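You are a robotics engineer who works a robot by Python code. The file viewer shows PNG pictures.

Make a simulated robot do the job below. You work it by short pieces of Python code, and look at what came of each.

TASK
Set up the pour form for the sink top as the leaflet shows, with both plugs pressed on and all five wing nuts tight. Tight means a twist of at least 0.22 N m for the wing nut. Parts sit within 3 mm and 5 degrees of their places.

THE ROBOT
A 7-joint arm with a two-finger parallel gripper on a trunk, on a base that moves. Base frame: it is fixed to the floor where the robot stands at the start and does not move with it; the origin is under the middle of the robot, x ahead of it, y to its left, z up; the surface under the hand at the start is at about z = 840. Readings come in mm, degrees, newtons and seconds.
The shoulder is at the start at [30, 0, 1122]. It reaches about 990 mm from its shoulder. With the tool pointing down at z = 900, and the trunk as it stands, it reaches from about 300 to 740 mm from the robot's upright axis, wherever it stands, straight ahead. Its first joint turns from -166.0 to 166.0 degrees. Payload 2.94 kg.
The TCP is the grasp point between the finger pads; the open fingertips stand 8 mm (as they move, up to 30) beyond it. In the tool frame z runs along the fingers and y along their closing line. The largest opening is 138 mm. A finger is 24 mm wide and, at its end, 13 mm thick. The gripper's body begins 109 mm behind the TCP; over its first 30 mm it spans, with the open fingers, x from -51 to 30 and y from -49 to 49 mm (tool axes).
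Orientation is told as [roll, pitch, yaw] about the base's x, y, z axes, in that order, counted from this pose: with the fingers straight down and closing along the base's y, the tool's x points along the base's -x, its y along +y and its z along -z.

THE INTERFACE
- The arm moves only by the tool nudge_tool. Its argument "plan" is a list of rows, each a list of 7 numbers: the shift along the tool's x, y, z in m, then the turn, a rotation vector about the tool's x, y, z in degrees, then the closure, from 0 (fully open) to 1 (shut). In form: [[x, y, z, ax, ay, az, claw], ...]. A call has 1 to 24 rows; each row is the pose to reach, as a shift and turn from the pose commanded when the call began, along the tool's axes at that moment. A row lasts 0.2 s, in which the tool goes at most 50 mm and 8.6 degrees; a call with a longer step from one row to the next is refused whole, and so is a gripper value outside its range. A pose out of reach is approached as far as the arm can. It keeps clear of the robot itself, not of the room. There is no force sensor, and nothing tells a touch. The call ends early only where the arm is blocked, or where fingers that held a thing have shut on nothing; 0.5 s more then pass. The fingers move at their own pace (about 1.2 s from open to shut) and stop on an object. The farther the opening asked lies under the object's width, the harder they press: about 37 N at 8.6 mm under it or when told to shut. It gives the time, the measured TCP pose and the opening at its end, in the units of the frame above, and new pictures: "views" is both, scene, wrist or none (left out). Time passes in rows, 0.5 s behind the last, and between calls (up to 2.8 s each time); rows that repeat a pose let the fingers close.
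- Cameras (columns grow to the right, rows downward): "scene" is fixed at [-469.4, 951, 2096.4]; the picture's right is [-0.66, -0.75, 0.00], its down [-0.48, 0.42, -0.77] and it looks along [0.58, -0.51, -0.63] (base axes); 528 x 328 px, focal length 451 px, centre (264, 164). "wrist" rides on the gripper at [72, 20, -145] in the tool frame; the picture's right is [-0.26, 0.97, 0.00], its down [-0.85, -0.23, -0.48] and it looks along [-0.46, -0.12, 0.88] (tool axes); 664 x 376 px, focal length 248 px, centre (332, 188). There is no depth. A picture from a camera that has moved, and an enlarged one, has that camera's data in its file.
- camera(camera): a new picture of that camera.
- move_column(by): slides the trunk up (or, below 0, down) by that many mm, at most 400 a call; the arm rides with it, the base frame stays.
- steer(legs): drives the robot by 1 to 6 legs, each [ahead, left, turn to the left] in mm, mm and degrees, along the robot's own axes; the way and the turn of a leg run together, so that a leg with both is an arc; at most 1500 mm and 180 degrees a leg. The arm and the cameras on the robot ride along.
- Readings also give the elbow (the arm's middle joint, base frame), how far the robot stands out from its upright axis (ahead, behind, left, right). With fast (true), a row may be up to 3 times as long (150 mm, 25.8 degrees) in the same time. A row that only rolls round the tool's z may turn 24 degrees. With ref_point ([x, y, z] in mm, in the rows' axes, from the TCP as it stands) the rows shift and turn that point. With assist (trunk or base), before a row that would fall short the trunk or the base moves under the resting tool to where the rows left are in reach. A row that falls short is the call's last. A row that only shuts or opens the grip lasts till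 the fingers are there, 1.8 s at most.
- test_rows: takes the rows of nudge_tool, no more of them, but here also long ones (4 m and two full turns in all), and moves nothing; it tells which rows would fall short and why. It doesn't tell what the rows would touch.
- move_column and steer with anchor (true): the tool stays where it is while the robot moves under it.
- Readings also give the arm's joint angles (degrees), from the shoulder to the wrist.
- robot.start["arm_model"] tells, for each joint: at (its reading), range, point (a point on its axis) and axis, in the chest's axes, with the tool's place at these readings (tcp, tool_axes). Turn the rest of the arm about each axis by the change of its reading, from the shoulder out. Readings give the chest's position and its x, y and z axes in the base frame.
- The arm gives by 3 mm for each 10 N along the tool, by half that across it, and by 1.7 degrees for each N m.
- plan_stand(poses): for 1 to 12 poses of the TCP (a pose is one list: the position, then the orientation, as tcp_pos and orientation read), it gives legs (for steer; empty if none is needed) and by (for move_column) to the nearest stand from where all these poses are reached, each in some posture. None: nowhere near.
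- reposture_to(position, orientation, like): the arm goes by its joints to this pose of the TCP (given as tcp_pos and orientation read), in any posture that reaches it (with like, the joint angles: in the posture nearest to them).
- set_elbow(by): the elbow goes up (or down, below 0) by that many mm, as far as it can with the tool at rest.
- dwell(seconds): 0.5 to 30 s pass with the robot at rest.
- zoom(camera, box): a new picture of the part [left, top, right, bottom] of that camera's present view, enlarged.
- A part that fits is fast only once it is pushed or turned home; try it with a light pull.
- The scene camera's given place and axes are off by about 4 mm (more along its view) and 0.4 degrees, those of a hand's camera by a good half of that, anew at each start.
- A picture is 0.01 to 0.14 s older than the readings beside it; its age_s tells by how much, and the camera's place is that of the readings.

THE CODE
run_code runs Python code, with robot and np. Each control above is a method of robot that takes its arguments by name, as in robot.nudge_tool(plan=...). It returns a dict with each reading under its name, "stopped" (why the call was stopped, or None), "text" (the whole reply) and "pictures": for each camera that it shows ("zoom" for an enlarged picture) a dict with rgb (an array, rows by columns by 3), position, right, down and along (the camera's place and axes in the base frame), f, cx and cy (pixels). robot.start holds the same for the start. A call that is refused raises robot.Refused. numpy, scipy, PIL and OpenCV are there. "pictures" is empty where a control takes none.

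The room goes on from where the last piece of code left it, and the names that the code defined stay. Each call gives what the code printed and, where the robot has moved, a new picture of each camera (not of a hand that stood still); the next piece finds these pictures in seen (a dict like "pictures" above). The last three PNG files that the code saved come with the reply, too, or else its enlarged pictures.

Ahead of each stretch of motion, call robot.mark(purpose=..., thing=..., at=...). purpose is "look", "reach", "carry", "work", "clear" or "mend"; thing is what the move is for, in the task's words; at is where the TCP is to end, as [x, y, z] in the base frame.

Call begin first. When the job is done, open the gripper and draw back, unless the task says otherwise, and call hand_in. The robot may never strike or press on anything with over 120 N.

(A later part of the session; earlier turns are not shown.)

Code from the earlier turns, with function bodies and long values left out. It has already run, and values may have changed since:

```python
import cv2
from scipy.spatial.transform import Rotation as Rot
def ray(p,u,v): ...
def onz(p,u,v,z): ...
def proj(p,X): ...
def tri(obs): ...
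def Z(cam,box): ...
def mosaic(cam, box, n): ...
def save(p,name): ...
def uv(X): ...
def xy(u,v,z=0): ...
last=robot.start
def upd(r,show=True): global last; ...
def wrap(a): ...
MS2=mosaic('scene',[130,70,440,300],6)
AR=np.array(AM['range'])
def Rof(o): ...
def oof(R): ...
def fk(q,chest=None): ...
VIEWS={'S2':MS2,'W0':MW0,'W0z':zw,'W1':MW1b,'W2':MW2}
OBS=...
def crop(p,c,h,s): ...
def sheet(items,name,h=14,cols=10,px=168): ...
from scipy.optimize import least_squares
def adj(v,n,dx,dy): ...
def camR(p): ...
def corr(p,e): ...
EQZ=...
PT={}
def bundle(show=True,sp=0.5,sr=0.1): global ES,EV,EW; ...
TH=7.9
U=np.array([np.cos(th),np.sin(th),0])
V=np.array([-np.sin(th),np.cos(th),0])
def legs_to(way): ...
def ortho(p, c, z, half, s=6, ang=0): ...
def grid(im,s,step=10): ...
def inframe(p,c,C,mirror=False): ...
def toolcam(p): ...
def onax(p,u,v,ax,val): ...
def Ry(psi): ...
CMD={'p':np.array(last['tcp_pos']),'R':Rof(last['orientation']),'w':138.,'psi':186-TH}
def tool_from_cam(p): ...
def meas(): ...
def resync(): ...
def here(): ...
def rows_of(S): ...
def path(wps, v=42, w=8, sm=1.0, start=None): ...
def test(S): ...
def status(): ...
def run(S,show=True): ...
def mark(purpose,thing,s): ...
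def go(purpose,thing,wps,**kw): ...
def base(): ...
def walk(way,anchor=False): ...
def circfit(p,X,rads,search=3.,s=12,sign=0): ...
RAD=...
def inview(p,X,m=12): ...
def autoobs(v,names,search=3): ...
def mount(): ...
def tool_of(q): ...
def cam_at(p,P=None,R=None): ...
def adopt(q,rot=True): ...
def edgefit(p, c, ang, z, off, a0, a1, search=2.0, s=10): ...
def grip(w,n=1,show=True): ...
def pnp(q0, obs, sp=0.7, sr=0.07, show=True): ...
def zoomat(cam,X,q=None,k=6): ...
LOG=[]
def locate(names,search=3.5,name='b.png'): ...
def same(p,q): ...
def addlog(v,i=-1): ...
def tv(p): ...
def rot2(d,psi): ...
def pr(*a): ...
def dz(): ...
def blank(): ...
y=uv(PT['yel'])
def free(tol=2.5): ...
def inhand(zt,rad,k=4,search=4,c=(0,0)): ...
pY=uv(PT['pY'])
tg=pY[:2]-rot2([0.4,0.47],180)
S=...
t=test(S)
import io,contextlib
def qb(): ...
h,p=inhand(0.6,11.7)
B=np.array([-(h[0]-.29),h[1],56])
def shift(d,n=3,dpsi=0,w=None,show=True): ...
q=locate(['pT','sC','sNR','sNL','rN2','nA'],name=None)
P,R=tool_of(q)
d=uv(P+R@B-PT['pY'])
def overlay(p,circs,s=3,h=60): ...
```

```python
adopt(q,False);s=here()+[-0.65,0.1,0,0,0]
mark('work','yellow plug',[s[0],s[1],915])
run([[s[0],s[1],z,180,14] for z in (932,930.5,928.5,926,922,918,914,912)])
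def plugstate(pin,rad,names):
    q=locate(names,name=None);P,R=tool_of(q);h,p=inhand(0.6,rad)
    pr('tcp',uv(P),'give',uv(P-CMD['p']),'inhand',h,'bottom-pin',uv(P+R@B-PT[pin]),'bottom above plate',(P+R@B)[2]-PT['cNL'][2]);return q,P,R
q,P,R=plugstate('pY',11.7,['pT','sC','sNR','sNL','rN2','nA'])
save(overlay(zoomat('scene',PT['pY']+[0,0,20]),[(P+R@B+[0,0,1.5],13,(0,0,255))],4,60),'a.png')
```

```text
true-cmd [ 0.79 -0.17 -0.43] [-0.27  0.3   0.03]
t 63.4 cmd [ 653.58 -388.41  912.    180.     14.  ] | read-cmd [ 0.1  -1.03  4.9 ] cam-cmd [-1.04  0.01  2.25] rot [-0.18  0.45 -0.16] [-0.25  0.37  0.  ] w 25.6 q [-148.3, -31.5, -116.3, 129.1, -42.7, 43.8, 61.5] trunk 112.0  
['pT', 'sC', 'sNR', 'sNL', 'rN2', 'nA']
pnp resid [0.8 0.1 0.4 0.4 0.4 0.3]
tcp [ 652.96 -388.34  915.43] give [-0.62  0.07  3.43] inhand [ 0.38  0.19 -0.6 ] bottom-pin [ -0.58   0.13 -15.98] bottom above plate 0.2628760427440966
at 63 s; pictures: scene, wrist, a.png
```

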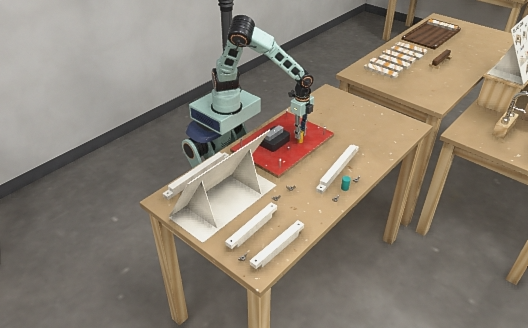

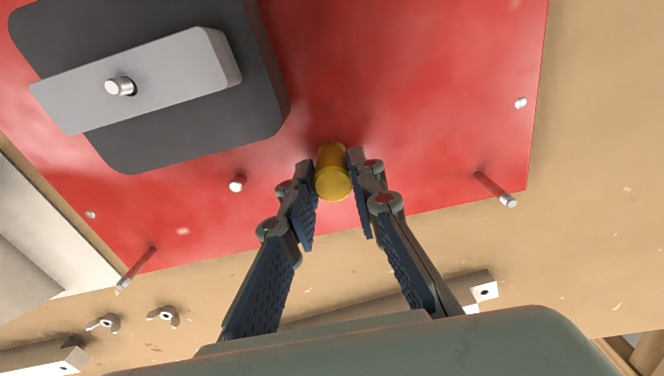

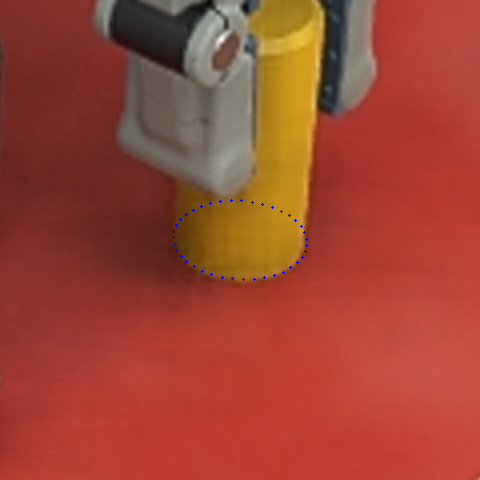

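```python
s=here()+[-0.3,0,0,0,0]
run([[s[0],s[1],z,180,14] for z in (910,908,906)])
q,P,R=plugstate('pY',11.7,['pT','sC','sNR','sNL','rN2','nA']);zb=P[2]
run([[s[0],s[1],z,180,14] for z in (910,914,zb+1,zb+1.8)])
q,P,R=plugstate('pY',11.7,['pT','sC','sNR','sNL','rN2','nA'])
save(overlay(zoomat('scene',PT['pY']+[0,0,20]),[(P+R@B+[0,0,1.5],13,(0,0,255))],4,60),'a.png')
```

```text
t 64.1 cmd [ 653.28 -388.41  906.    180.     14.  ] | read-cmd [ 0.4  -1.03 10.9 ] cam-cmd [-0.66 -0.1   8.22] rot [-0.13  0.49 -0.15] [-0.17  0.48  0.  ] w 25.6 q [-148.6, -31.8, -116.6, 128.9, -42.9, 43.9, 61.7] trunk 112.0  
['pT', 'sC', 'sNR', 'sNL', 'rN2', 'nA']
pnp resid [0.6 0.2 0.4 0.4 0.4 0.3]
tcp [ 652.97 -388.4   915.41] give [-0.31  0.02  9.41] inhand [ 0.38  0.18 -0.6 ] bottom-pin [ -0.59   0.12 -16.  ] bottom above plate 0.2406716673850724
t 65.1 cmd [ 653.28 -388.41  917.21  180.     14.  ] | read-cmd [ 0.4  -1.03 -0.31] cam-cmd [-0.77  0.01 -3.  ] rot [-0.18  0.42 -0.17] [-0.25  0.37  0.  ] w 25.6 q [-148.0, -31.4, -116.0, 129.3, -42.6, 43.8, 61.5] trunk 112.0  
['pT', 'sC', 'sNR', 'sNL', 'rN2', 'nA']
pnp resid [0.8 0.2 0.3 0.4 0.4 0.4]
tcp [ 652.91 -388.32  915.44] give [-0.37  0.09 -1.78] inhand [ 0.38  0.19 -0.6 ] bottom-pin [ -0.58   0.12 -15.98] bottom above plate 0.26521176834262405
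at 65 s; pictures: scene, wrist, a.png
```

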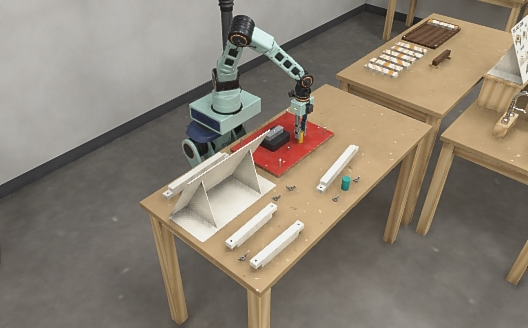

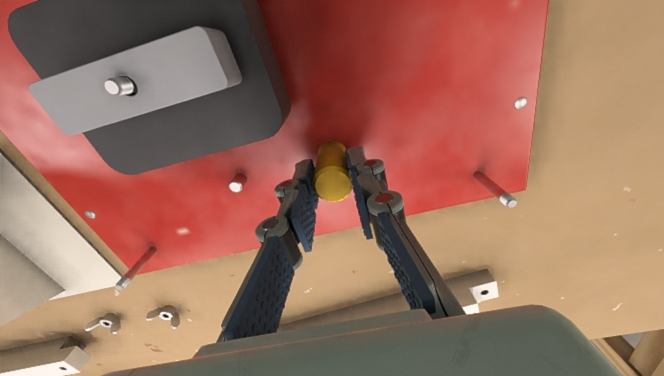

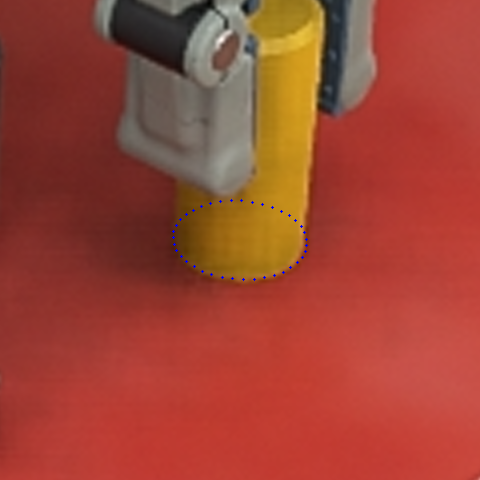

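```python
addlog('W10')
y=uv(PT['teal']);print(y)
s=here();s0=[s[0],s[1],915.8,180,62]
S=path([(None,None,965,None,None,16),(y[0],y[1],975,180,None,35),(y[0],y[1],945,180,None,14)],start=s0)
t=test(np.vstack([S,[[y[0],y[1],897,180,62]]]))
if 'every row' in t['text']:
    mark('clear','yellow plug',[s[0],s[1],965]);run([s0],False)
    mark('reach','teal plug',[y[0],y[1],897]);run(S)
    q=locate(['teal','nC','nD','rN1','u2b','u1b']);P,R=tool_of(q);pr(uv(P),oof(R)-[0,0,TH]);print('elbow',uv(np.array(last['elbow'])))
```

```text
[ 324.7 -271.1  896.3]
test: every row is in reach
t 69.8 cmd [ 324.68 -271.06  945.    180.     62.  ] | read-cmd [0.8  1.77 1.9 ] cam-cmd [-0.45  1.82  1.48] rot [-0.1   0.39 -0.01] [-0.15  0.38  0.  ] w 61.8 q [-159.6, -67.6, -120.0, 51.8, -53.9, 82.3, 22.8] trunk 112.0  
['teal', 'nC', 'nD', 'rN1', 'u2b']
pnp resid [1.9 0.6 0.5 0.4 0.2]
[ 324.75 -269.42  946.28] [   0.03   -0.36 -180.01]
elbow [ 664.7 -154.7 1242.4]
at 70 s; pictures: scene, wrist, b.png
```

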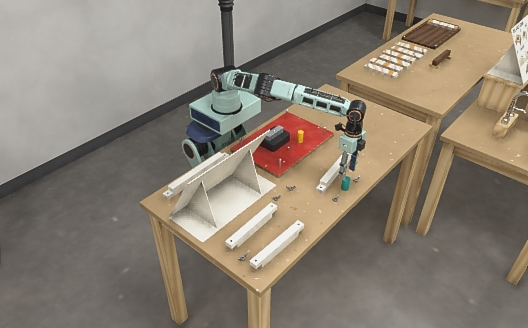

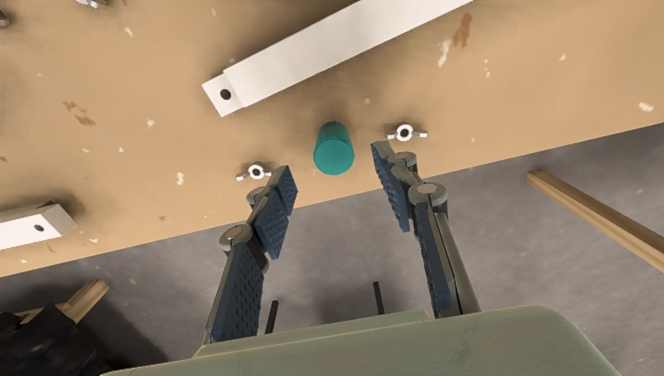

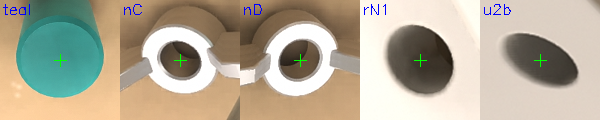

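```python
addlog('W11');NUTPIC={n:zoomat('wrist',PT[n],q,5) for n in ('nC','nD')}
adopt(q,False)
go('reach','teal plug',[(y[0],y[1],935,180,None),(y[0],y[1],897,180,None)],v=10,sm=.7)
if free():
    grip(22);q=locate(['nC','nD','rN1'],name=None);P,R=tool_of(q);zt=P[2]-PT['teal'][2]
    h,p=inhand(zt,15.6);B=np.array([-h[0],h[1],zt])+R.T@[0,0,-55.4];pr(h,B)
    assert 31<last['grip_width']<36
    pT=uv(PT['pT']);tg=pT[:2]-rot2([-B[0],B[1]],180)
    S=path([(None,None,975,None,None,22),(tg[0],tg[1],985,180,None,35),(tg[0],tg[1],939,180,None,10)])
    t=test(S)
    if 'every row' in t['text']:
        mark('carry','teal plug',[tg[0],tg[1],916]);run(S)
        q=locate(['sC','sNR','sNL','rN2','nB']);P,R=tool_of(q);pr(uv(P),oof(R)-[0,0,TH])
        h,p=inhand(zt,15.6);d=uv(P+R@B-PT['pT']);pr(h,'bottom-pin',d)
        save(np.hstack([cv2.resize(overlay(zoomat('scene',PT['pT']+[0,0,20]),[(P+R@B+[0,0,1.5],17,(0,0,255)),(PT['pT']-[0,0,16.3],6,(0,255,0))],5,45),(376,376)),p['rgb']]),'a.png')
```

```text
true-cmd [0.07 1.65 1.28] [-0.08  0.36 -0.01]
t 71.5 cmd [ 324.68 -271.06  897.    180.     62.  ] | read-cmd [1.2  0.31 0.8 ] cam-cmd [ 0.54 -1.36  0.12] rot [-0.12  0.34 -0.03] [-0.15  0.38  0.  ] w 61.8 q [-159.3, -70.9, -121.2, 54.1, -55.7, 77.7, 24.3] trunk 112.0  
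t 72.5 cmd [ 324.68 -271.06  897.    180.     22.  ] | read-cmd [1.13 0.52 0.6 ] cam-cmd [ 0.46 -1.19 -0.07] rot [-0.1   0.34 -0.04] [-0.15  0.38  0.  ] w 34.1 q [-159.3, -70.9, -121.2, 54.1, -55.7, 77.7, 24.3] trunk 112.0  
['nC', 'nD', 'rN1']
pnp resid [0.3 0.1 0.1]
[ 0.64  0.38 -1.45] [-0.28  0.36 56.85]
test: every row is in reach
t 76.8 cmd [ 652.98 -303.44  939.    180.     22.  ] | read-cmd [ 0.06 -1.81 -1.4 ] cam-cmd [ 0.28 -1.58 -2.28] rot [-0.09  0.11 -0.13] [-0.13  0.18  0.  ] w 34.1 q [-123.4, -33.9, -101.8, 132.3, -45.5, 49.8, 52.5] trunk 112.0  
['sC', 'sNR', 'sNL', 'rN2', 'nB']
pnp resid [9.7 1.8 5.3 0.4 1.1]
[ 653.35 -304.42  938.02] [   0.09   -0.19 -180.01]
[ 0.3   0.37 -1.45] bottom-pin [ 0.18 -1.07  5.81]
at 77 s; pictures: scene, wrist, b.png, a.png
```

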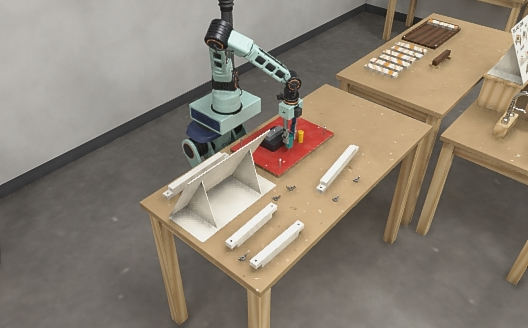

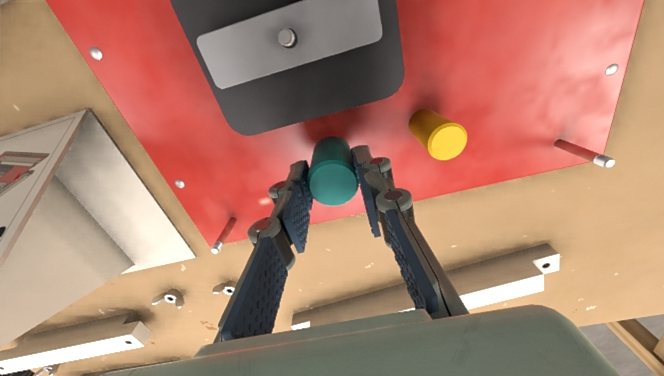

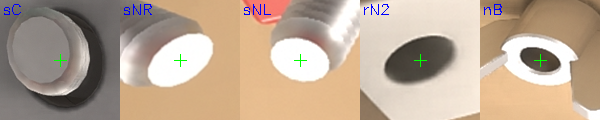

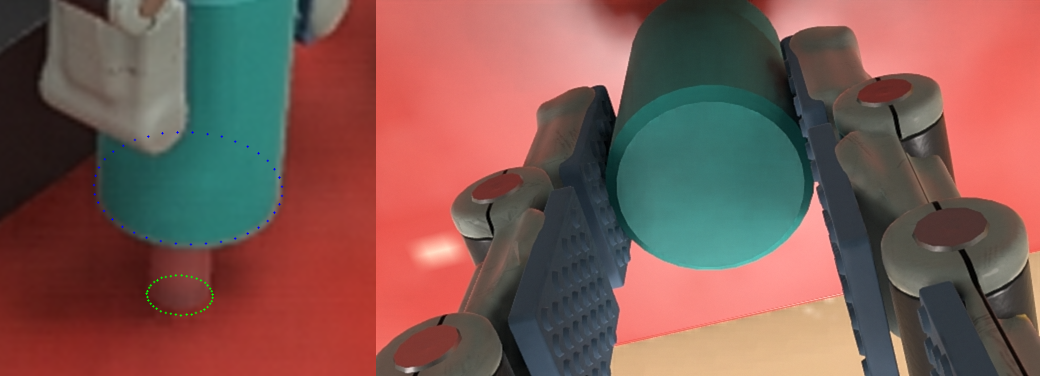

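```python
SIGN={n:-1 for n in ['sFL','sFR','sNL','sNR','sC']}
def locate(names,search=3.5,name='b.png',show=True):
    raw=robot.camera(camera='wrist')['pictures']['wrist'];q=corr(raw,EW);pics={}
    for n in names:
        if inview(q,PT[n],6): pics[n]=zoomat('wrist',PT[n],q,3.5 if np.max(RAD[n])>10 else 6)
    e=np.zeros(6)
    for it_ in range(2):
        obs=[];it=[]
        for n,p in pics.items():
            pc=corr(p,e);X=circfit(pc,PT[n],RAD[n],search if it_==0 else 1.3,sign=SIGN.get(n,0));c=proj(pc,X);obs.append((p,c,PT[n]))
            it.append((n,p,c,(np.max(RAD[n])*1.4+2)*p['f']/((X-p['position'])@p['along'])))
        if it_ and show: print(list(pics),end=' ')
        e=pnp(q,obs,show=bool(it_) and show)
    LOG.append(dict(raw=raw,cmd=dict(CMD),read=(last['tcp_pos'],last['orientation']),obs={i[0]:(np.array(i[2])-[i[1]['cx'],i[1]['cy']])/i[1]['f'] for i in it}))
    if name: sheet(it,name,cols=max(len(it),1),px=120)
    return corr(q,e)
PT['yel2']=PT['pY']*[1,1,0]+[0,0,PT['cNL'][2]+55.3];RAD['yel2']=11.6
PT['teal2']=PT['pT']*[1,1,0]+[0,0,PT['cNL'][2]+55.3];RAD['teal2']=15.6
q=locate(['sC','sNR','sNL','rN2','nB','yel2']);P,R=tool_of(q);pr(uv(P),oof(R)-[0,0,TH])
B[0]+=0.2;d=uv(P+R@B-PT['pT']);pr(d)
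```

```text
['sC', 'sNR', 'sNL', 'rN2', 'nB', 'yel2'] pnp resid [11.3  1.5  4.3  0.2  0.9  0.5]
[ 653.29 -304.58  938.  ] [   0.08   -0.19 -180.03]
[ 0.32 -1.22  5.79]
at 77 s; pictures: b.png
```

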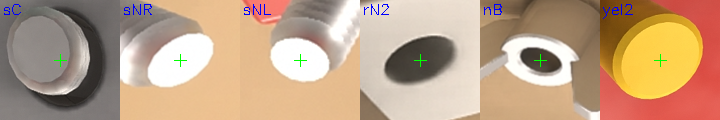

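```python
q=locate(['sNR','sNL','rN2','nB','yel2','u1b']);P,R=tool_of(q);pr(uv(P),oof(R)-[0,0,TH])
d=uv(P+R@B-PT['pT']);pr(d)
save(np.hstack([overlay(zoomat('wrist',PT['sC'],q),[(PT['sC'],3.1,(0,255,0))],2,90),overlay(zoomat('scene',PT['pT']+[0,0,20]),[(P+R@B+[0,0,1.5],17,(0,0,255)),(PT['pT']-[0,0,16.3],6,(0,255,0))],5,36)]),'a.png')
```

```text
['sNR', 'sNL', 'rN2', 'nB', 'yel2', 'u1b'] pnp resid [0.5 1.3 0.6 0.2 1.7 0.6]
[ 653.08 -305.02  937.79] [   0.02   -0.23 -180.08]
[ 0.07 -1.6   5.58]
at 77 s; pictures: b.png, a.png
```

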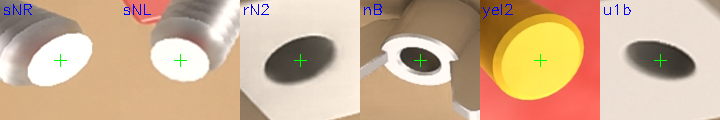

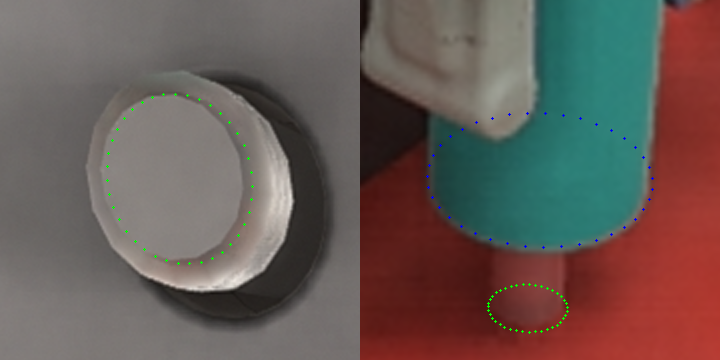

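```python
for n in SIGN: RAD[n]=2.95
adopt(q,False);s=here()+[-0.3,1.5,0,0,0]
mark('work','teal plug',[s[0],s[1],916])
run([[s[0],s[1]-.6,937,180,22]]+[[s[0],s[1],z,180,22] for z in (935.3,933.7,932.3,931,929,927)])
NM=['sNR','sNL','rN2','nB','yel2']
q,P,R=plugstate('pT',15.6,NM)
if P[2]<929.5:
    run([[s[0],s[1],z,180,22] for z in (924,920,916,912,909,907)])
    q,P,R=plugstate('pT',15.6,NM)
save(overlay(zoomat('scene',PT['pT']+[0,0,20]),[(P+R@B+[0,0,1.5],17,(0,0,255))],4,60),'a.png')
```

```text
true-cmd [ 0.1  -1.58 -1.21] [-0.05  0.22 -0.08]
t 78.5 cmd [ 652.78 -303.52  927.    180.     22.  ] | read-cmd [-0.13  0.54  0.6 ] cam-cmd [-0.17 -0.06  0.86] rot [-0.02  0.2  -0.1 ] [-0.03  0.2  -0.  ] w 34.1 q [-125.1, -34.6, -104.2, 132.7, -47.3, 48.5, 53.6] trunk 112.0  
['sNR', 'sNL', 'rN2', 'nB', 'yel2'] pnp resid [0.6 1.4 0.5 0.7 2.1]
tcp [ 652.87 -303.56  927.49] give [ 0.08 -0.04  0.49] inhand [ 0.04  0.48 -0.6 ] bottom-pin [-0.16 -0.11 -4.72] bottom above plate 11.466492992213261
t 79.9 cmd [ 652.78 -303.52  907.    180.     22.  ] | read-cmd [ 0.9  -0.01  9.5 ] cam-cmd [-0.14 -0.5   9.38] rot [ 0.04  0.36 -0.12] [-0.04  0.3  -0.  ] w 34.1 q [-127.4, -35.5, -107.1, 133.0, -49.4, 47.0, 55.1] trunk 112.0  
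['sNR', 'sNL', 'rN2', 'nB', 'yel2'] pnp resid [0.8 1.  0.6 0.5 2.7]
tcp [ 652.98 -303.44  916.34] give [0.2  0.08 9.34] inhand [ 0.05  0.36 -0.6 ] bottom-pin [ -0.19   0.01 -15.87] bottom above plate 0.32212706882990005
at 80 s; pictures: scene, wrist, a.png
```

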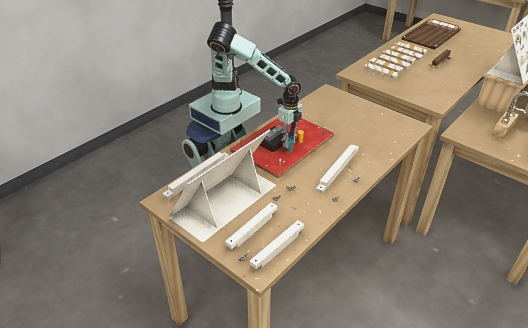

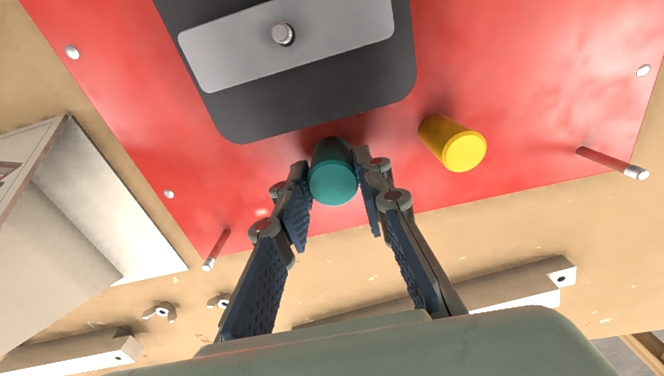

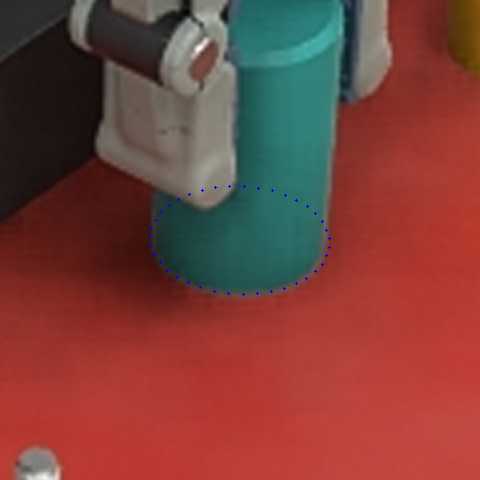

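```python
zb=P[2]
run([[s[0],s[1],z,180,22] for z in (911,915,zb+1,zb+1.8)])
q,P,R=plugstate('pT',15.6,NM)
if P[2]-zb<0.3:
    a,b=uv(PT['rN1']),uv(PT['rN2']);c=(a+b)/2;psi=np.degrees(np.arctan2(*(b-a)[[1,0]]))%360;pr(c,psi,np.linalg.norm(a-b))
    s0=[s[0],s[1],zb+.3,180,60]
    S=path([(None,None,970,None,None,16),(c[0],c[1],980,psi,None,35),(c[0],c[1],935,psi,None,14)],start=s0)
    t=test(np.vstack([S,[[c[0],c[1],886,psi,60]]]))
    if 'every row' in t['text']:
        mark('clear','teal plug',[s[0],s[1],970]);run([s0],False)
        mark('reach','long rail',[c[0],c[1],886]);run(S)
        q=locate(['nC','nD','sNR','teal2','yel2','sC','rN2']);P,R=tool_of(q);pr(uv(P),oof(R)-[0,0,TH]);print('elbow',uv(np.array(last['elbow'])))
```

```text
t 80.9 cmd [ 652.78 -303.52  918.14  180.     22.  ] | read-cmd [ 0.71  0.02 -1.54] cam-cmd [-1.12 -1.08 -1.88] rot [ 0.03  0.04 -0.06] [-0.01  0.1  -0.  ] w 34.1 q [-127.0, -35.3, -106.6, 133.1, -49.0, 47.2, 54.8] trunk 112.0  
['sNR', 'sNL', 'rN2', 'nB', 'yel2'] pnp resid [0.6 1.3 0.6 0.9 2.3]
tcp [ 652.77 -303.36  916.49] give [-0.01  0.16 -1.65] inhand [ 0.05  0.35 -0.6 ] bottom-pin [ -0.16   0.13 -15.73] bottom above plate 0.4659879316745901
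[ 414.82 -355.11  860.51] 277.74004265660164 330.0040746392557
test: every row is in reach
t 86.7 cmd [ 414.82 -355.11  935.    277.74   60.  ] | read-cmd [-0.86  1.76  1.9 ] cam-cmd [-1.64 -0.19  0.98] rot [-0.36  0.45 -0.09] [-0.23  0.45 -0.14] w 60.0 q [-152.0, -67.6, -104.5, 80.0, -65.4, 80.3, -50.5] trunk 112.0  
['nD', 'sNR', 'rN2'] pnp resid [0.6 1.  1.5]
[ 412.07 -356.79  934.  ] [ -0.13  -0.32 -83.13]
elbow [ 675.2 -118.9 1254.6]
at 87 s; pictures: scene, wrist, b.png
```

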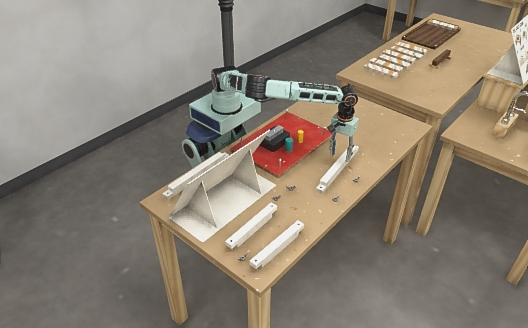

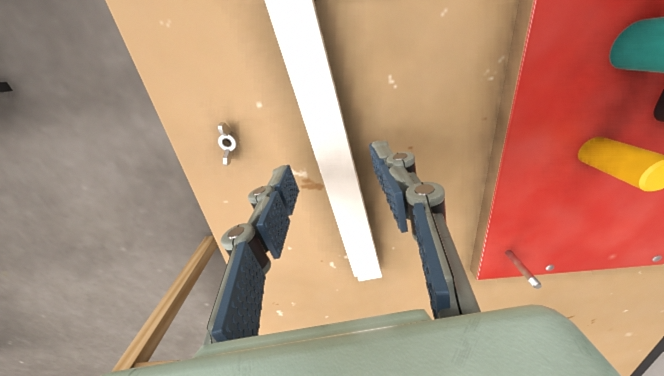

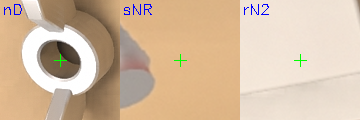

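```python
SC=corr(MS2,ES);PT['scNR']=onz(SC,1132,344.6,PT['scFR'][2]);OBS['S2']['scNR']=(1132,344.6);EQZ[-1].append('scNR')
for n in ['scNR','scFR','scNL','scFL']: RAD[n]=4.4;print(n,uv(PT[n]))
q=locate(['nD','sNR','scNR','yel2'],5);P,R=tool_of(q);pr(uv(P),oof(R)-[0,0,TH])
def railhand(zt,L=None,a0=-55,a1=95):
    p=tv(mosaic('wrist',[245,0,410,325],4))
    e=[edgefit(p,np.zeros(3),0,-zt,o,a0,a1,4) for o in (-15,15)];out=[tuple(float(a) for a in x) for x in e]
    if L: out.append(tuple(float(a) for a in edgefit(p,np.zeros(3),-90,-zt,L,-11,11,5)))
    print('edges',out);return p,e
p,e=railhand(P[2]-880.6,150)
```

```text
scNR [ 655.5 -541.2  860.3]
scFR [ 776.  -541.1  860.3]
scNL [ 656.4 -147.2  860.3]
scFL [ 775.9 -146.8  860.3]
['nD', 'sNR', 'scNR'] pnp resid [0.3 2.4 2.9]
[ 414.31 -354.83  936.16] [ -0.5   -0.27 -82.43]
edges [(-14.12, 0.14, 1.0), (16.74, 0.15, 0.66), (147.07, -90.3, 0.86)]
at 87 s; pictures: b.png
```

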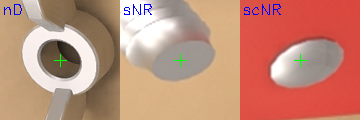

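```python
addlog('W12');adopt(q)
go('reach','long rail',[(c[0],c[1],925,psi,None),(c[0],c[1],886,psi,None)],v=10,sm=.7)
if free():
    grip(18);q=locate(['nD','sNR','scNR','scFR'],4);addlog('W13');qb();q=corr(LOG[-1]['raw'],EW+EV['W13']);P,R=tool_of(q);pr(uv(P),oof(R)-[0,0,TH])
    pr([R.T@(PT[n]-P) for n in ('rN1','rN2')])
    p,e=railhand(P[2]-880.6,150,15,95)
    pw=same(p,q);cc=(PT['rN1']+PT['rN2'])/2
    print([edgefit(pw,cc,psi,880.6,o,25,140,2) for o in (-15,15)],edgefit(pw,cc,psi-90,880.6,150,-11,11,4),psi)
    zs=zoomat('scene',PT['rN1']);pr('hole moved',uv(circfit(zs,PT['rN1'],4.7)-circfit(corr(MS2,ES),PT['rN1'],4.7)))
    save(cv2.resize(p['rgb'],None,fx=.5,fy=.5,interpolation=cv2.INTER_AREA),'a.png')
```

```text
true-cmd [-0.52  0.28  1.16] [-0.39  0.41 -0.17]
t 88.3 cmd [ 414.82 -355.11  886.    277.74   60.  ] | read-cmd [ 0.81  0.72 -1.3 ] cam-cmd [-0.38 -1.74 -0.57] rot [ 0.21  0.13 -0.2 ] [ 0.17  0.15 -0.04] w 60.0 q [-152.8, -71.3, -107.7, 81.2, -68.3, 76.5, -49.2] trunk 112.0  
t 89.3 cmd [ 414.82 -355.11  886.    277.74   18.  ] | read-cmd [ 0.6   0.64 -1.1 ] cam-cmd [-0.61 -1.76 -0.34] rot [ 0.19  0.22 -0.2 ] [ 0.14  0.25 -0.04] w 29.9 q [-152.8, -71.2, -107.7, 81.2, -68.3, 76.5, -49.2] trunk 112.0  
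['nD', 'sNR', 'scNR'] pnp resid [ 0.7 14.9  3.8]
W13 rms 5.61 {'sNR': array([-9.5,  5.5]), 'scNR': array([ 2.1, -1.9])} ['EW [-0.78 -2.61 -0.25 -0.07 -0.03 -0.01] [0.32 1.49 2.71 0.04 0.04 0.04]']
[ 414.04 -356.82  885.09] [  0.06   0.27 -82.49]
[array([166.36,   0.08,  25.62]), array([-163.59,    1.36,   24.06])]
edges [(-14.25, 0.03, 0.99), (16.34, 0.23, 0.53), (146.74, -90.15, 1.0)]
[(np.float64(-15.0), np.float64(277.62), 1.0), (np.float64(14.57), np.float64(277.57), 0.51)] (np.float64(147.2), np.float64(187.29), 1.0) 277.74004265660164
hole moved [0.85 0.03 0.  ]
at 89 s; pictures: scene, wrist, b.png, a.png
```

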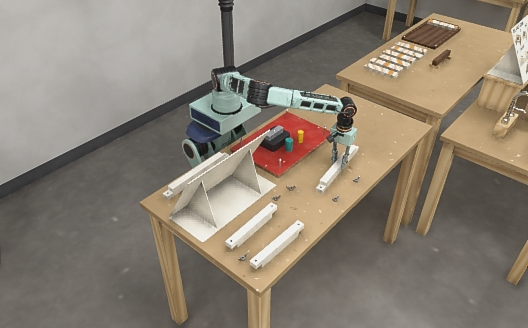

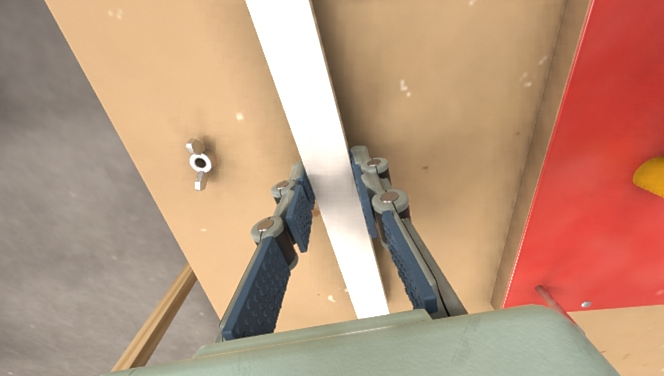

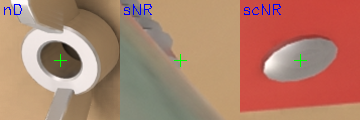

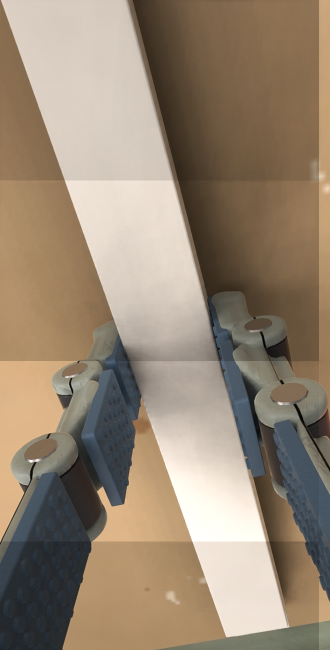

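```python
OBS['W13'].pop('sNR');qb();q=corr(LOG[-1]['raw'],EW+EV['W13']);P,R=tool_of(q)
HH=[R.T@(PT[n]-[0,0,20]-P) for n in ('rN1','rN2')];pr(uv(P),oof(R)-[0,0,TH],HH)
BODY=np.array([(95,376),(195,352),(202,342),(426,306),(432,315),(535,301),(560,312),(628,376)],np.int32)
_inview=inview
def inview(p,X,m=12):
    if not _inview(p,X,m): return False
    if p['rgb'].shape[:2]==(376,664) and abs(p['f']-248.1)<1:
        if cv2.pointPolygonTest(BODY,tuple(float(a) for a in proj(p,X)),True)>-3: return False
        P,R=tool_of(p);a=R.T@(p['position']-P);b=R.T@(X-P);L=a+(b-a)*np.linspace(0,.97,200)[:,None];w=last['grip_width']/2
        yi=np.where(L[:,2]>-50,w,w+(20-w)*(-50-L[:,2])/63);yo=yi+np.where(L[:,2]>2,14,25)
        if ((abs(L[:,0])<16)&(abs(L[:,1])>yi-2)&(abs(L[:,1])<yo+2)&(L[:,2]<28)&(L[:,2]>-110)).any(): return False
    return True
adopt(q)
cN=uv((PT['sNL']+PT['sNR'])/2);hc=(HH[0]+HH[1])/2;tg=cN[:2]-rot2([-hc[0],0.7],270)
S=path([(None,None,970,None,None,22),(tg[0]-20,tg[1],985,270,None,28),(tg[0],tg[1],980,270,None,14),(tg[0],tg[1],961,270,None,8)])
t=test(np.vstack([S,[[tg[0],tg[1],900,270,18]]]))
if 'every row' in t['text']:
    mark('carry','long rail',[tg[0],tg[1],904]);run(S)
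    q=locate(['nD','nC','scNR','scFR','sFR','teal2','yel2','sC'],5);P,R=tool_of(q);pr(uv(P),oof(R)-[0,0,TH]);print('elbow',uv(np.array(last['elbow'])))
    p,e=railhand(hc[2]-40,None,-55,95)
```

```text
W13 rms 0.04 {} ['EW [-0.6  -2.7  -0.15 -0.06 -0.04 -0.01] [0.31 1.49 2.71 0.04 0.04 0.04]']
[ 414.55 -356.49  885.53] [ -0.15   0.25 -82.44] [array([165.9 ,  -0.27,  46.21]), array([-164.19,    0.58,   44.73])]
true-cmd [-0.27 -1.38 -0.47] [ 0.21  0.21 -0.18]
test: every row is in reach
t 93.3 cmd [ 600.18 -345.02  961.    270.     18.  ] | read-cmd [1.16 3.33 1.4 ] cam-cmd [-0.43  1.01 -0.05] rot [ 0.24 -0.23  0.37] [ 0.37 -0.45  0.2 ] w 29.9 q [-131.3, -54.9, -92.4, 119.7, -59.1, 72.0, -25.3] trunk 112.0  
['nD', 'scFR', 'sFR', 'teal2', 'sC'] pnp resid [ 0.2  2.   2.4  7.7 12.4]
[ 600.42 -344.69  962.09] [  0.26   0.23 -89.74]
elbow [ 770.3  -50.2 1329.2]
edges [(-14.26, 0.02, 0.91), (15.4, 0.06, 0.87)]
at 93 s; pictures: scene, wrist, b.png
```

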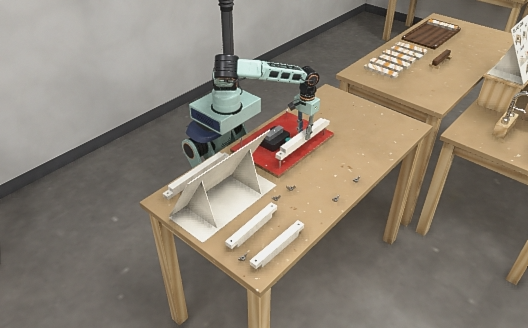

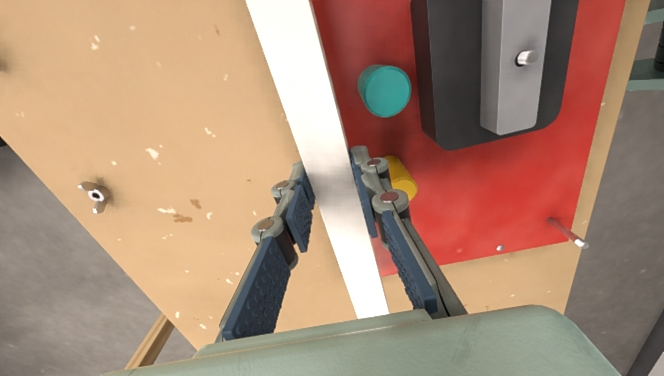

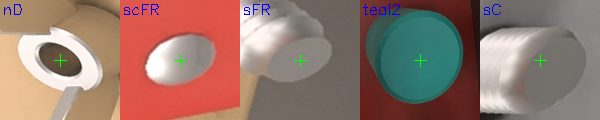

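```python
def circfit(p,X,rads,search=3.,s=12,sign=0):
    rads=np.atleast_1d(rads);half=float(np.ceil(rads.max()+search+1.5))
    im=ortho(p,X,X[2],half,s).astype(np.float32);im=cv2.GaussianBlur(im,(0,0),s*0.12)
    gx=cv2.Sobel(im,cv2.CV_32F,1,0);gy=cv2.Sobel(im,cv2.CV_32F,0,1)
    n=int(search*s);sc=np.zeros((2*n+1,2*n+1));c0=half*s-.5
    for r in rads:
        for t in np.linspace(0,2*np.pi,72,endpoint=False):
            cc=(c0+r*s*np.cos(t),c0+r*s*np.sin(t))
            g=np.stack([cv2.getRectSubPix(gx[...,i]*np.float32(np.cos(t))+gy[...,i]*np.float32(np.sin(t)),sc.shape,cc) for i in range(3)],-1)
            sc+=np.sqrt(np.linalg.norm(g,axis=-1))/72
    if sign:
        G=((gx**2+gy**2).sum(-1))**.25;k=int((rads[0]-.55)*s);K=np.zeros((2*k+1,2*k+1),np.float32);cv2.circle(K,(k,k),k,1,-1)
        sc-=3*cv2.getRectSubPix(cv2.filter2D(G,-1,K/K.sum()),sc.shape,(c0,c0))
    sc=cv2.GaussianBlur(sc,(0,0),1.0);j,i=np.unravel_index(sc.argmax(),sc.shape);dj=di=0
    if 0<i<2*n and 0<j<2*n:
        di=.5*(sc[j,i-1]-sc[j,i+1])/(sc[j,i-1]-2*sc[j,i]+sc[j,i+1]);dj=.5*(sc[j-1,i]-sc[j+1,i])/(sc[j-1,i]-2*sc[j,i]+sc[j+1,i])
    X=X+U*(j+dj-n)/s+V*(i+di-n)/s
    return circfit(p,X,rads,0.42,s) if sign else X
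q=locate(['nD','scFR','sFR','teal2','sC'],4);addlog('W14');qb();q=corr(LOG[-1]['raw'],EW+EV['W14']);P,R=tool_of(q);pr(uv(P),oof(R)-[0,0,TH],uv(PT['teal2']))
def railover(P,R,hc,L,studs,low=True):
    ims=[]
    for sg,st in zip((1,-1),studs):
        pr(st,'hole-stud',uv(P+R@[hc[0]+sg*L,hc[1]+sg*hc[3],hc[2]+sg*hc[4]]-PT[st]))
        H=P+R@[hc[0]+sg*L,hc[1]+sg*hc[3],hc[2]+sg*hc[4]-(20 if low else 40)]
        zs=zoomat('scene',H-[0,0,15]);cc=proj(zs,H-[0,0,15]);h=60;s=4;im=crop(zs,cc,h,s)
        f=lambda X:tuple(int(a) for a in (proj(zs,X)-cc+h)*s)
        for t in np.linspace(0,6.283,24): 
            cv2.circle(im,f(H+4.7*np.array([np.cos(t),np.sin(t),0])),1,(0,0,255),-1);cv2.circle(im,f(PT[st]+3*np.array([np.cos(t),np.sin(t),0])),1,(0,255,0),-1)
        for dx in (-15,15):
            for dy in (-15,15):
                for dz_ in ((0,20) if dx*sg>0 else ((-20,0) if low else (20,40))): cv2.circle(im,f(H+R@[dx,dy,dz_]),2,(0,0,255),-1)
        pr('   scene hole - model',uv(circfit(zs,H,4.7,4)-H));ims.append(im)
    save(np.hstack(ims),'a.png')
hc=np.array([0.85,0.6,45.5,0,0.74])
railover(P,R,hc,165,['sNL','sNR'])
```

```text
['nD', 'scFR', 'sFR', 'teal2', 'sC'] pnp resid [0.2 2.3 1.4 5.5 1.7]
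W14 rms 0.15 {} ['EW [-0.54 -2.61 -0.11 -0.06 -0.04 -0.  ] [0.28 1.48 2.69 0.04 0.04 0.04]']
[ 600.04 -344.42  961.9 ] [  0.28   0.17 -89.71] [ 653.69 -305.79  908.3 ]
sNL hole-stud [-0.83  0.58  8.08]
   scene hole - model [-0.3  -0.17  0.  ]
sNR hole-stud [1.   0.82 8.57]
   scene hole - model [-0.83  0.53  0.  ]
at 93 s; pictures: b.png, a.png
```

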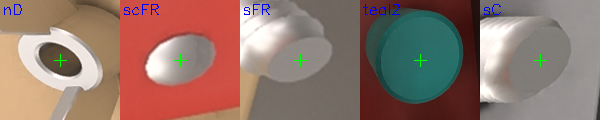

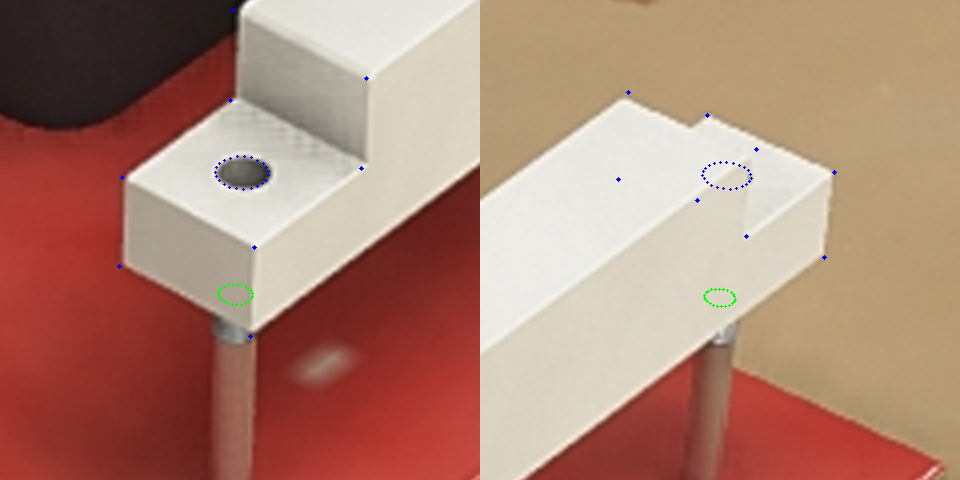

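```python
PT['teal2']=onz(same(VIEWS['W14'],q),*OBS['W14'].pop('teal2'),PT['yel2'][2]);pr(uv(PT['teal2']),uv(PT['pT']))
adopt(q,False)
shift([-0.05,-0.7,-6.5],3,-0.3)
NM=['nD','scFR','sFR','teal2','sC']
q=locate(NM,4,None);P,R=tool_of(q);pr(uv(P),oof(R)-[0,0,TH])
railover(P,R,hc,165,['sNL','sNR'])
```

```text
[ 652.61 -304.68  914.47] [ 652.33 -304.22  874.73]
true-cmd [-0.14  0.6   0.9 ] [ 0.21 -0.25  0.29]
t 94.1 cmd [ 599.99 -345.12  955.4   269.7    18.  ] | read-cmd [2.12 2.41 0.8 ] cam-cmd [-0.64  0.79  0.69] rot [ 0.29 -0.23  0.08] [ 0.25 -0.37  0.1 ] w 29.9 q [-131.7, -55.1, -93.3, 120.0, -59.7, 71.3, -24.5] trunk 112.0  
['nD', 'scFR', 'sFR', 'teal2', 'sC'] pnp resid [0.1 0.2 0.2 0.  0. ]
[ 600.22 -344.96  955.95] [  0.32   0.23 -90.18]
sNL hole-stud [0.75 0.08 2.29]
   scene hole - model [-0.31 -0.06  0.  ]
sNR hole-stud [-0.13  0.31  2.47]
   scene hole - model [-0.51 -0.27  0.  ]
at 94 s; pictures: scene, wrist, a.png
```

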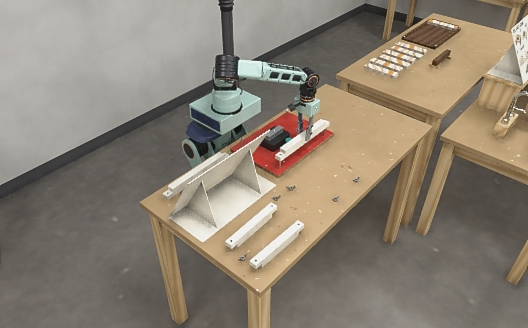

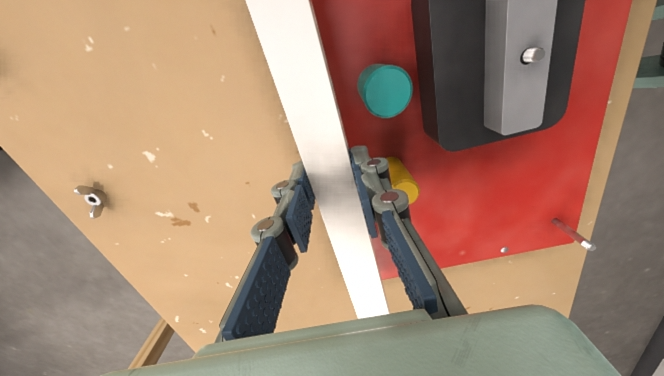

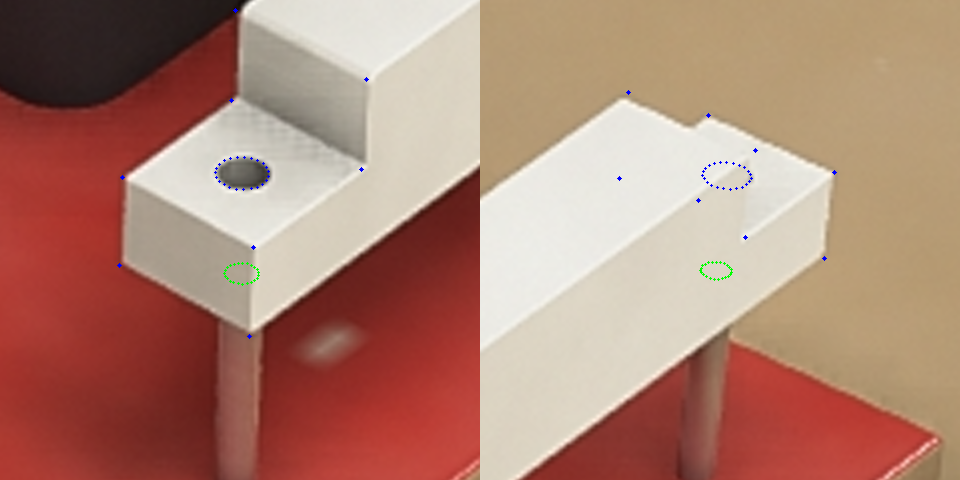

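```python
adopt(q,False);s=here()+[-.1,-.1,0,0,0]
def down(zs,show=True): 
    run([[s[0],s[1],z,s[3],s[4]] for z in zs],show)
down((955,953.5,952,950,948))
q=locate(NM,4,None);P,R=tool_of(q);pr(uv(P),oof(R)-[0,0,TH]);railover(P,R,hc,165,['sNL','sNR'])
H=P+R@[hc[0]+165,hc[1],hc[2]+hc[4]-20];ok=np.linalg.norm(circfit(zoomat('scene',H),H,4.7,4)-H)<1.2
if P[2]<949 and ok and abs(oof(R)[1])<.6:
    go('carry','long rail',[(None,None,912,None,None,8),(None,None,903.5,None,None,4)],sm=.5)
    q=locate(NM,4,None);P,R=tool_of(q);pr(uv(P),oof(R)-[0,0,TH]);railover(P,R,hc,165,['sNL','sNR'])
```

```text
true-cmd [0.23 0.16 0.55] [ 0.27 -0.29  0.12]
t 95.5 cmd [ 600.12 -345.06  948.    269.7    18.  ] | read-cmd [-0.02  1.72  0.2 ] cam-cmd [-1.16  0.33  0.97] rot [ 0.15 -0.22 -0.01] [ 0.25 -0.37  0.1 ] w 29.9 q [-132.2, -55.5, -94.4, 120.3, -60.6, 70.4, -24.1] trunk 112.0  
['nD', 'scFR', 'sFR', 'teal2', 'sC'] pnp resid [0.2 0.2 0.3 0.5 0.3]
[ 599.67 -344.95  947.93] [  0.28   0.15 -90.21]
sNL hole-stud [ 0.27  0.02 -5.95]
   scene hole - model [-0.26 -0.29  0.  ]
sNR hole-stud [-0.81  0.26 -5.34]
   scene hole - model [-0.64  0.26  0.  ]
t 97.4 cmd [ 600.12 -345.06  903.5   269.7    18.  ] | read-cmd [-0.24  0.84  1.3 ] cam-cmd [-0.1  -0.43  1.48] rot [ 0.23 -0.15  0.03] [ 0.34 -0.26  0.1 ] w 29.9 q [-134.8, -57.9, -100.4, 121.9, -65.8, 66.1, -21.5] trunk 112.0  
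['nD', 'scFR', 'sFR', 'teal2', 'sC'] pnp resid [0.2 0.2 0.3 0.8 0.4]
[ 599.58 -345.09  904.65] [  0.21   0.22 -90.21]
sNL hole-stud [  0.11  -0.06 -49.04]
   scene hole - model [-0.25 -0.02  0.  ]
sNR hole-stud [ -0.94   0.17 -48.81]
   scene hole - model [ 4.  -3.5  0. ]
at 97 s; pictures: scene, wrist, a.png
```

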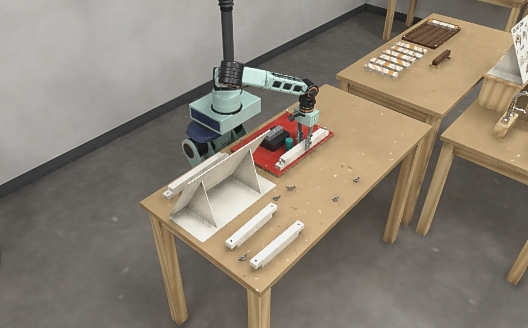

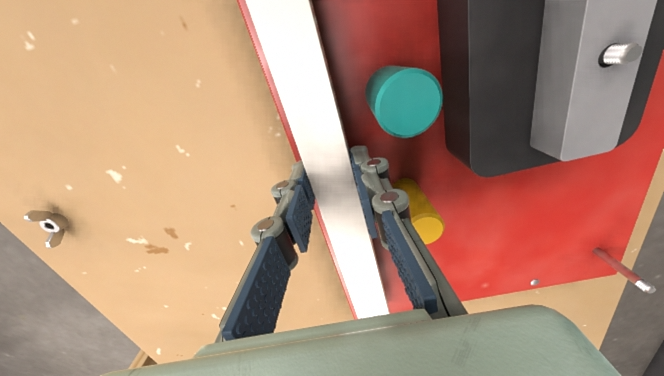

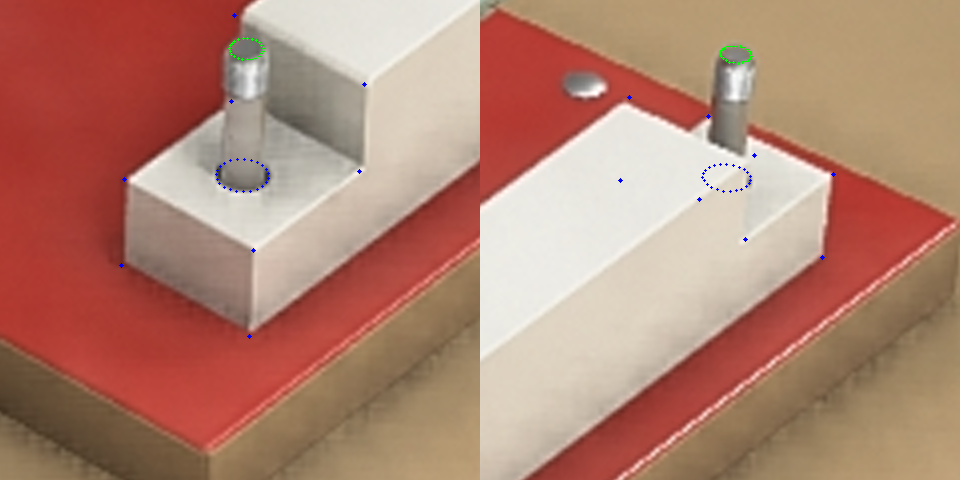

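```python
mark('clear','long rail',[640,-335,1040]);s=here();run([[s[0]-.4,s[1],904.8,s[3],48]],False)
go('clear','long rail',[(None,None,945,None,None,10),(None,None,990,None,None,22),(640,-335,1040,None,60,30)])
def ik(P,R,like,wl=0.02):
    def res(q):
        p,r,_=fk(q);return np.r_[p-P,Rot.from_matrix(r@R.T).as_rotvec(degrees=True)*5,wl*(q-np.array(like))]
    s=least_squares(res,np.clip(like,AR[:,0]+.1,AR[:,1]-.1),bounds=(AR[:,0],AR[:,1]));return s.x,np.linalg.norm(s.fun[:6])
q0=np.array(last['joint angles'])
def sim(q1,show=False):
    A,Bq=fk(q0)[0],fk(q1)[0];o=[]
    for f in np.linspace(0,1,13):
        p,r,pts=fk(q0+(q1-q0)*f);t=np.clip((p-A)@(Bq-A)/max((Bq-A)@(Bq-A),1),0,1);o.append(np.r_[uv(p),np.linalg.norm(p-A-t*(Bq-A)),np.degrees(np.arccos(-r[2,2])),uv(pts[5]),uv(pts[3])])
    o=np.array(o)
    if show: print(o.round())
    return o
for tgt in [(840,82,1000,271),(840,82,1000,91),(760,-150,1060,271),(720,-280,1060,271)]:
    for like in ([60,15,0,135,0,30,0],[0,25,-50,135,-30,40,0],[-40,40,-80,135,-30,40,0]):
        like=list(like);like[6]=-120 if tgt[3]>180 else 40
        q1,e=ik(xy(*tgt[:3]),Ry(tgt[3]),like);o=sim(q1);print(tgt,q1.round(),round(e,1),'dev',o[:,3].max().round(),'zmin',o[:,2].min().round(),'tilt',np.nanmax(o[:,4]).round())
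```

```text
t 100.8 cmd [ 640.  -335.  1040.   269.7   60. ] | read-cmd [0.78 1.06 0.7 ] cam-cmd [-0.44  0.6   0.3 ] rot [-0.15  0.01  0.14] [-0.09 -0.11  0.1 ] w 58.4 q [-121.2, -49.9, -77.5, 121.6, -49.5, 78.6, -26.7] trunk 112.0  
code50:12: RuntimeWarning: invalid value encountered in arccos
  p,r,pts=fk(q0+(q1-q0)*f);t=np.clip((p-A)@(Bq-A)/max((Bq-A)@(Bq-A),1),0,1);o.append(np.r_[uv(p),np.linalg.norm(p-A-t*(Bq-A)),np.degrees(np.arccos(-r[2,2])),uv(pts[5]),uv(pts[3])])
(840, 82, 1000, 271) [  66.    7.   -0.  124.   -0.   49. -157.] 0.0 dev 141.0 zmin 1000.0 tilt 15.0
(840, 82, 1000, 271) [  22.    9.  -47.  124.    9.   50. -166.] 0.0 dev 92.0 zmin 1000.0 tilt 4.0
(840, 82, 1000, 271) [   8.   13.  -63.  124.   16.   51. -172.] 0.0 dev 73.0 zmin 1000.0 tilt 2.0
(840, 82, 1000, 91) [ 64.   7.  -2. 124.   0.  49.  23.] 0.0 dev 139.0 zmin 1000.0 tilt 15.0
(840, 82, 1000, 91) [ 20.  10. -49. 124.  10.  50.  14.] 0.0 dev 90.0 zmin 1000.0 tilt 3.0
(840, 82, 1000, 91) [  5.  15. -68. 124.  18.  51.   5.] 0.0 dev 67.0 zmin 1000.0 tilt 3.0
(760, -150, 1060, 271) [  42.  -18.   15.  137.    5.   60. -121.] 0.0 dev 97.0 zmin 1041.0 tilt 13.0
(760, -150, 1060, 271) [  -9.  -19.  -27.  137.  -10.   61. -102.] 0.0 dev 54.0 zmin 1041.0 tilt 6.0
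(760, -150, 1060, 271) [ -87.   33. -129.  137.   28.   68. -149.] 0.0 dev 51.0 zmin 1023.0 tilt 24.0
(720, -280, 1060, 271) [ 32. -16.  33. 134.  10.  60. -96.] 0.0 dev 115.0 zmin 1041.0 tilt 16.0
(720, -280, 1060, 271) [-23. -14. -14. 134.  -4.  60. -80.] 0.0 dev 68.0 zmin 1041.0 tilt 9.0
(720, -280, 1060, 271) [-49. -17. -35. 134. -11.  61. -71.] 0.0 dev 44.0 zmin 1041.0 tilt 5.0
at 101 s; pictures: scene, wrist
```

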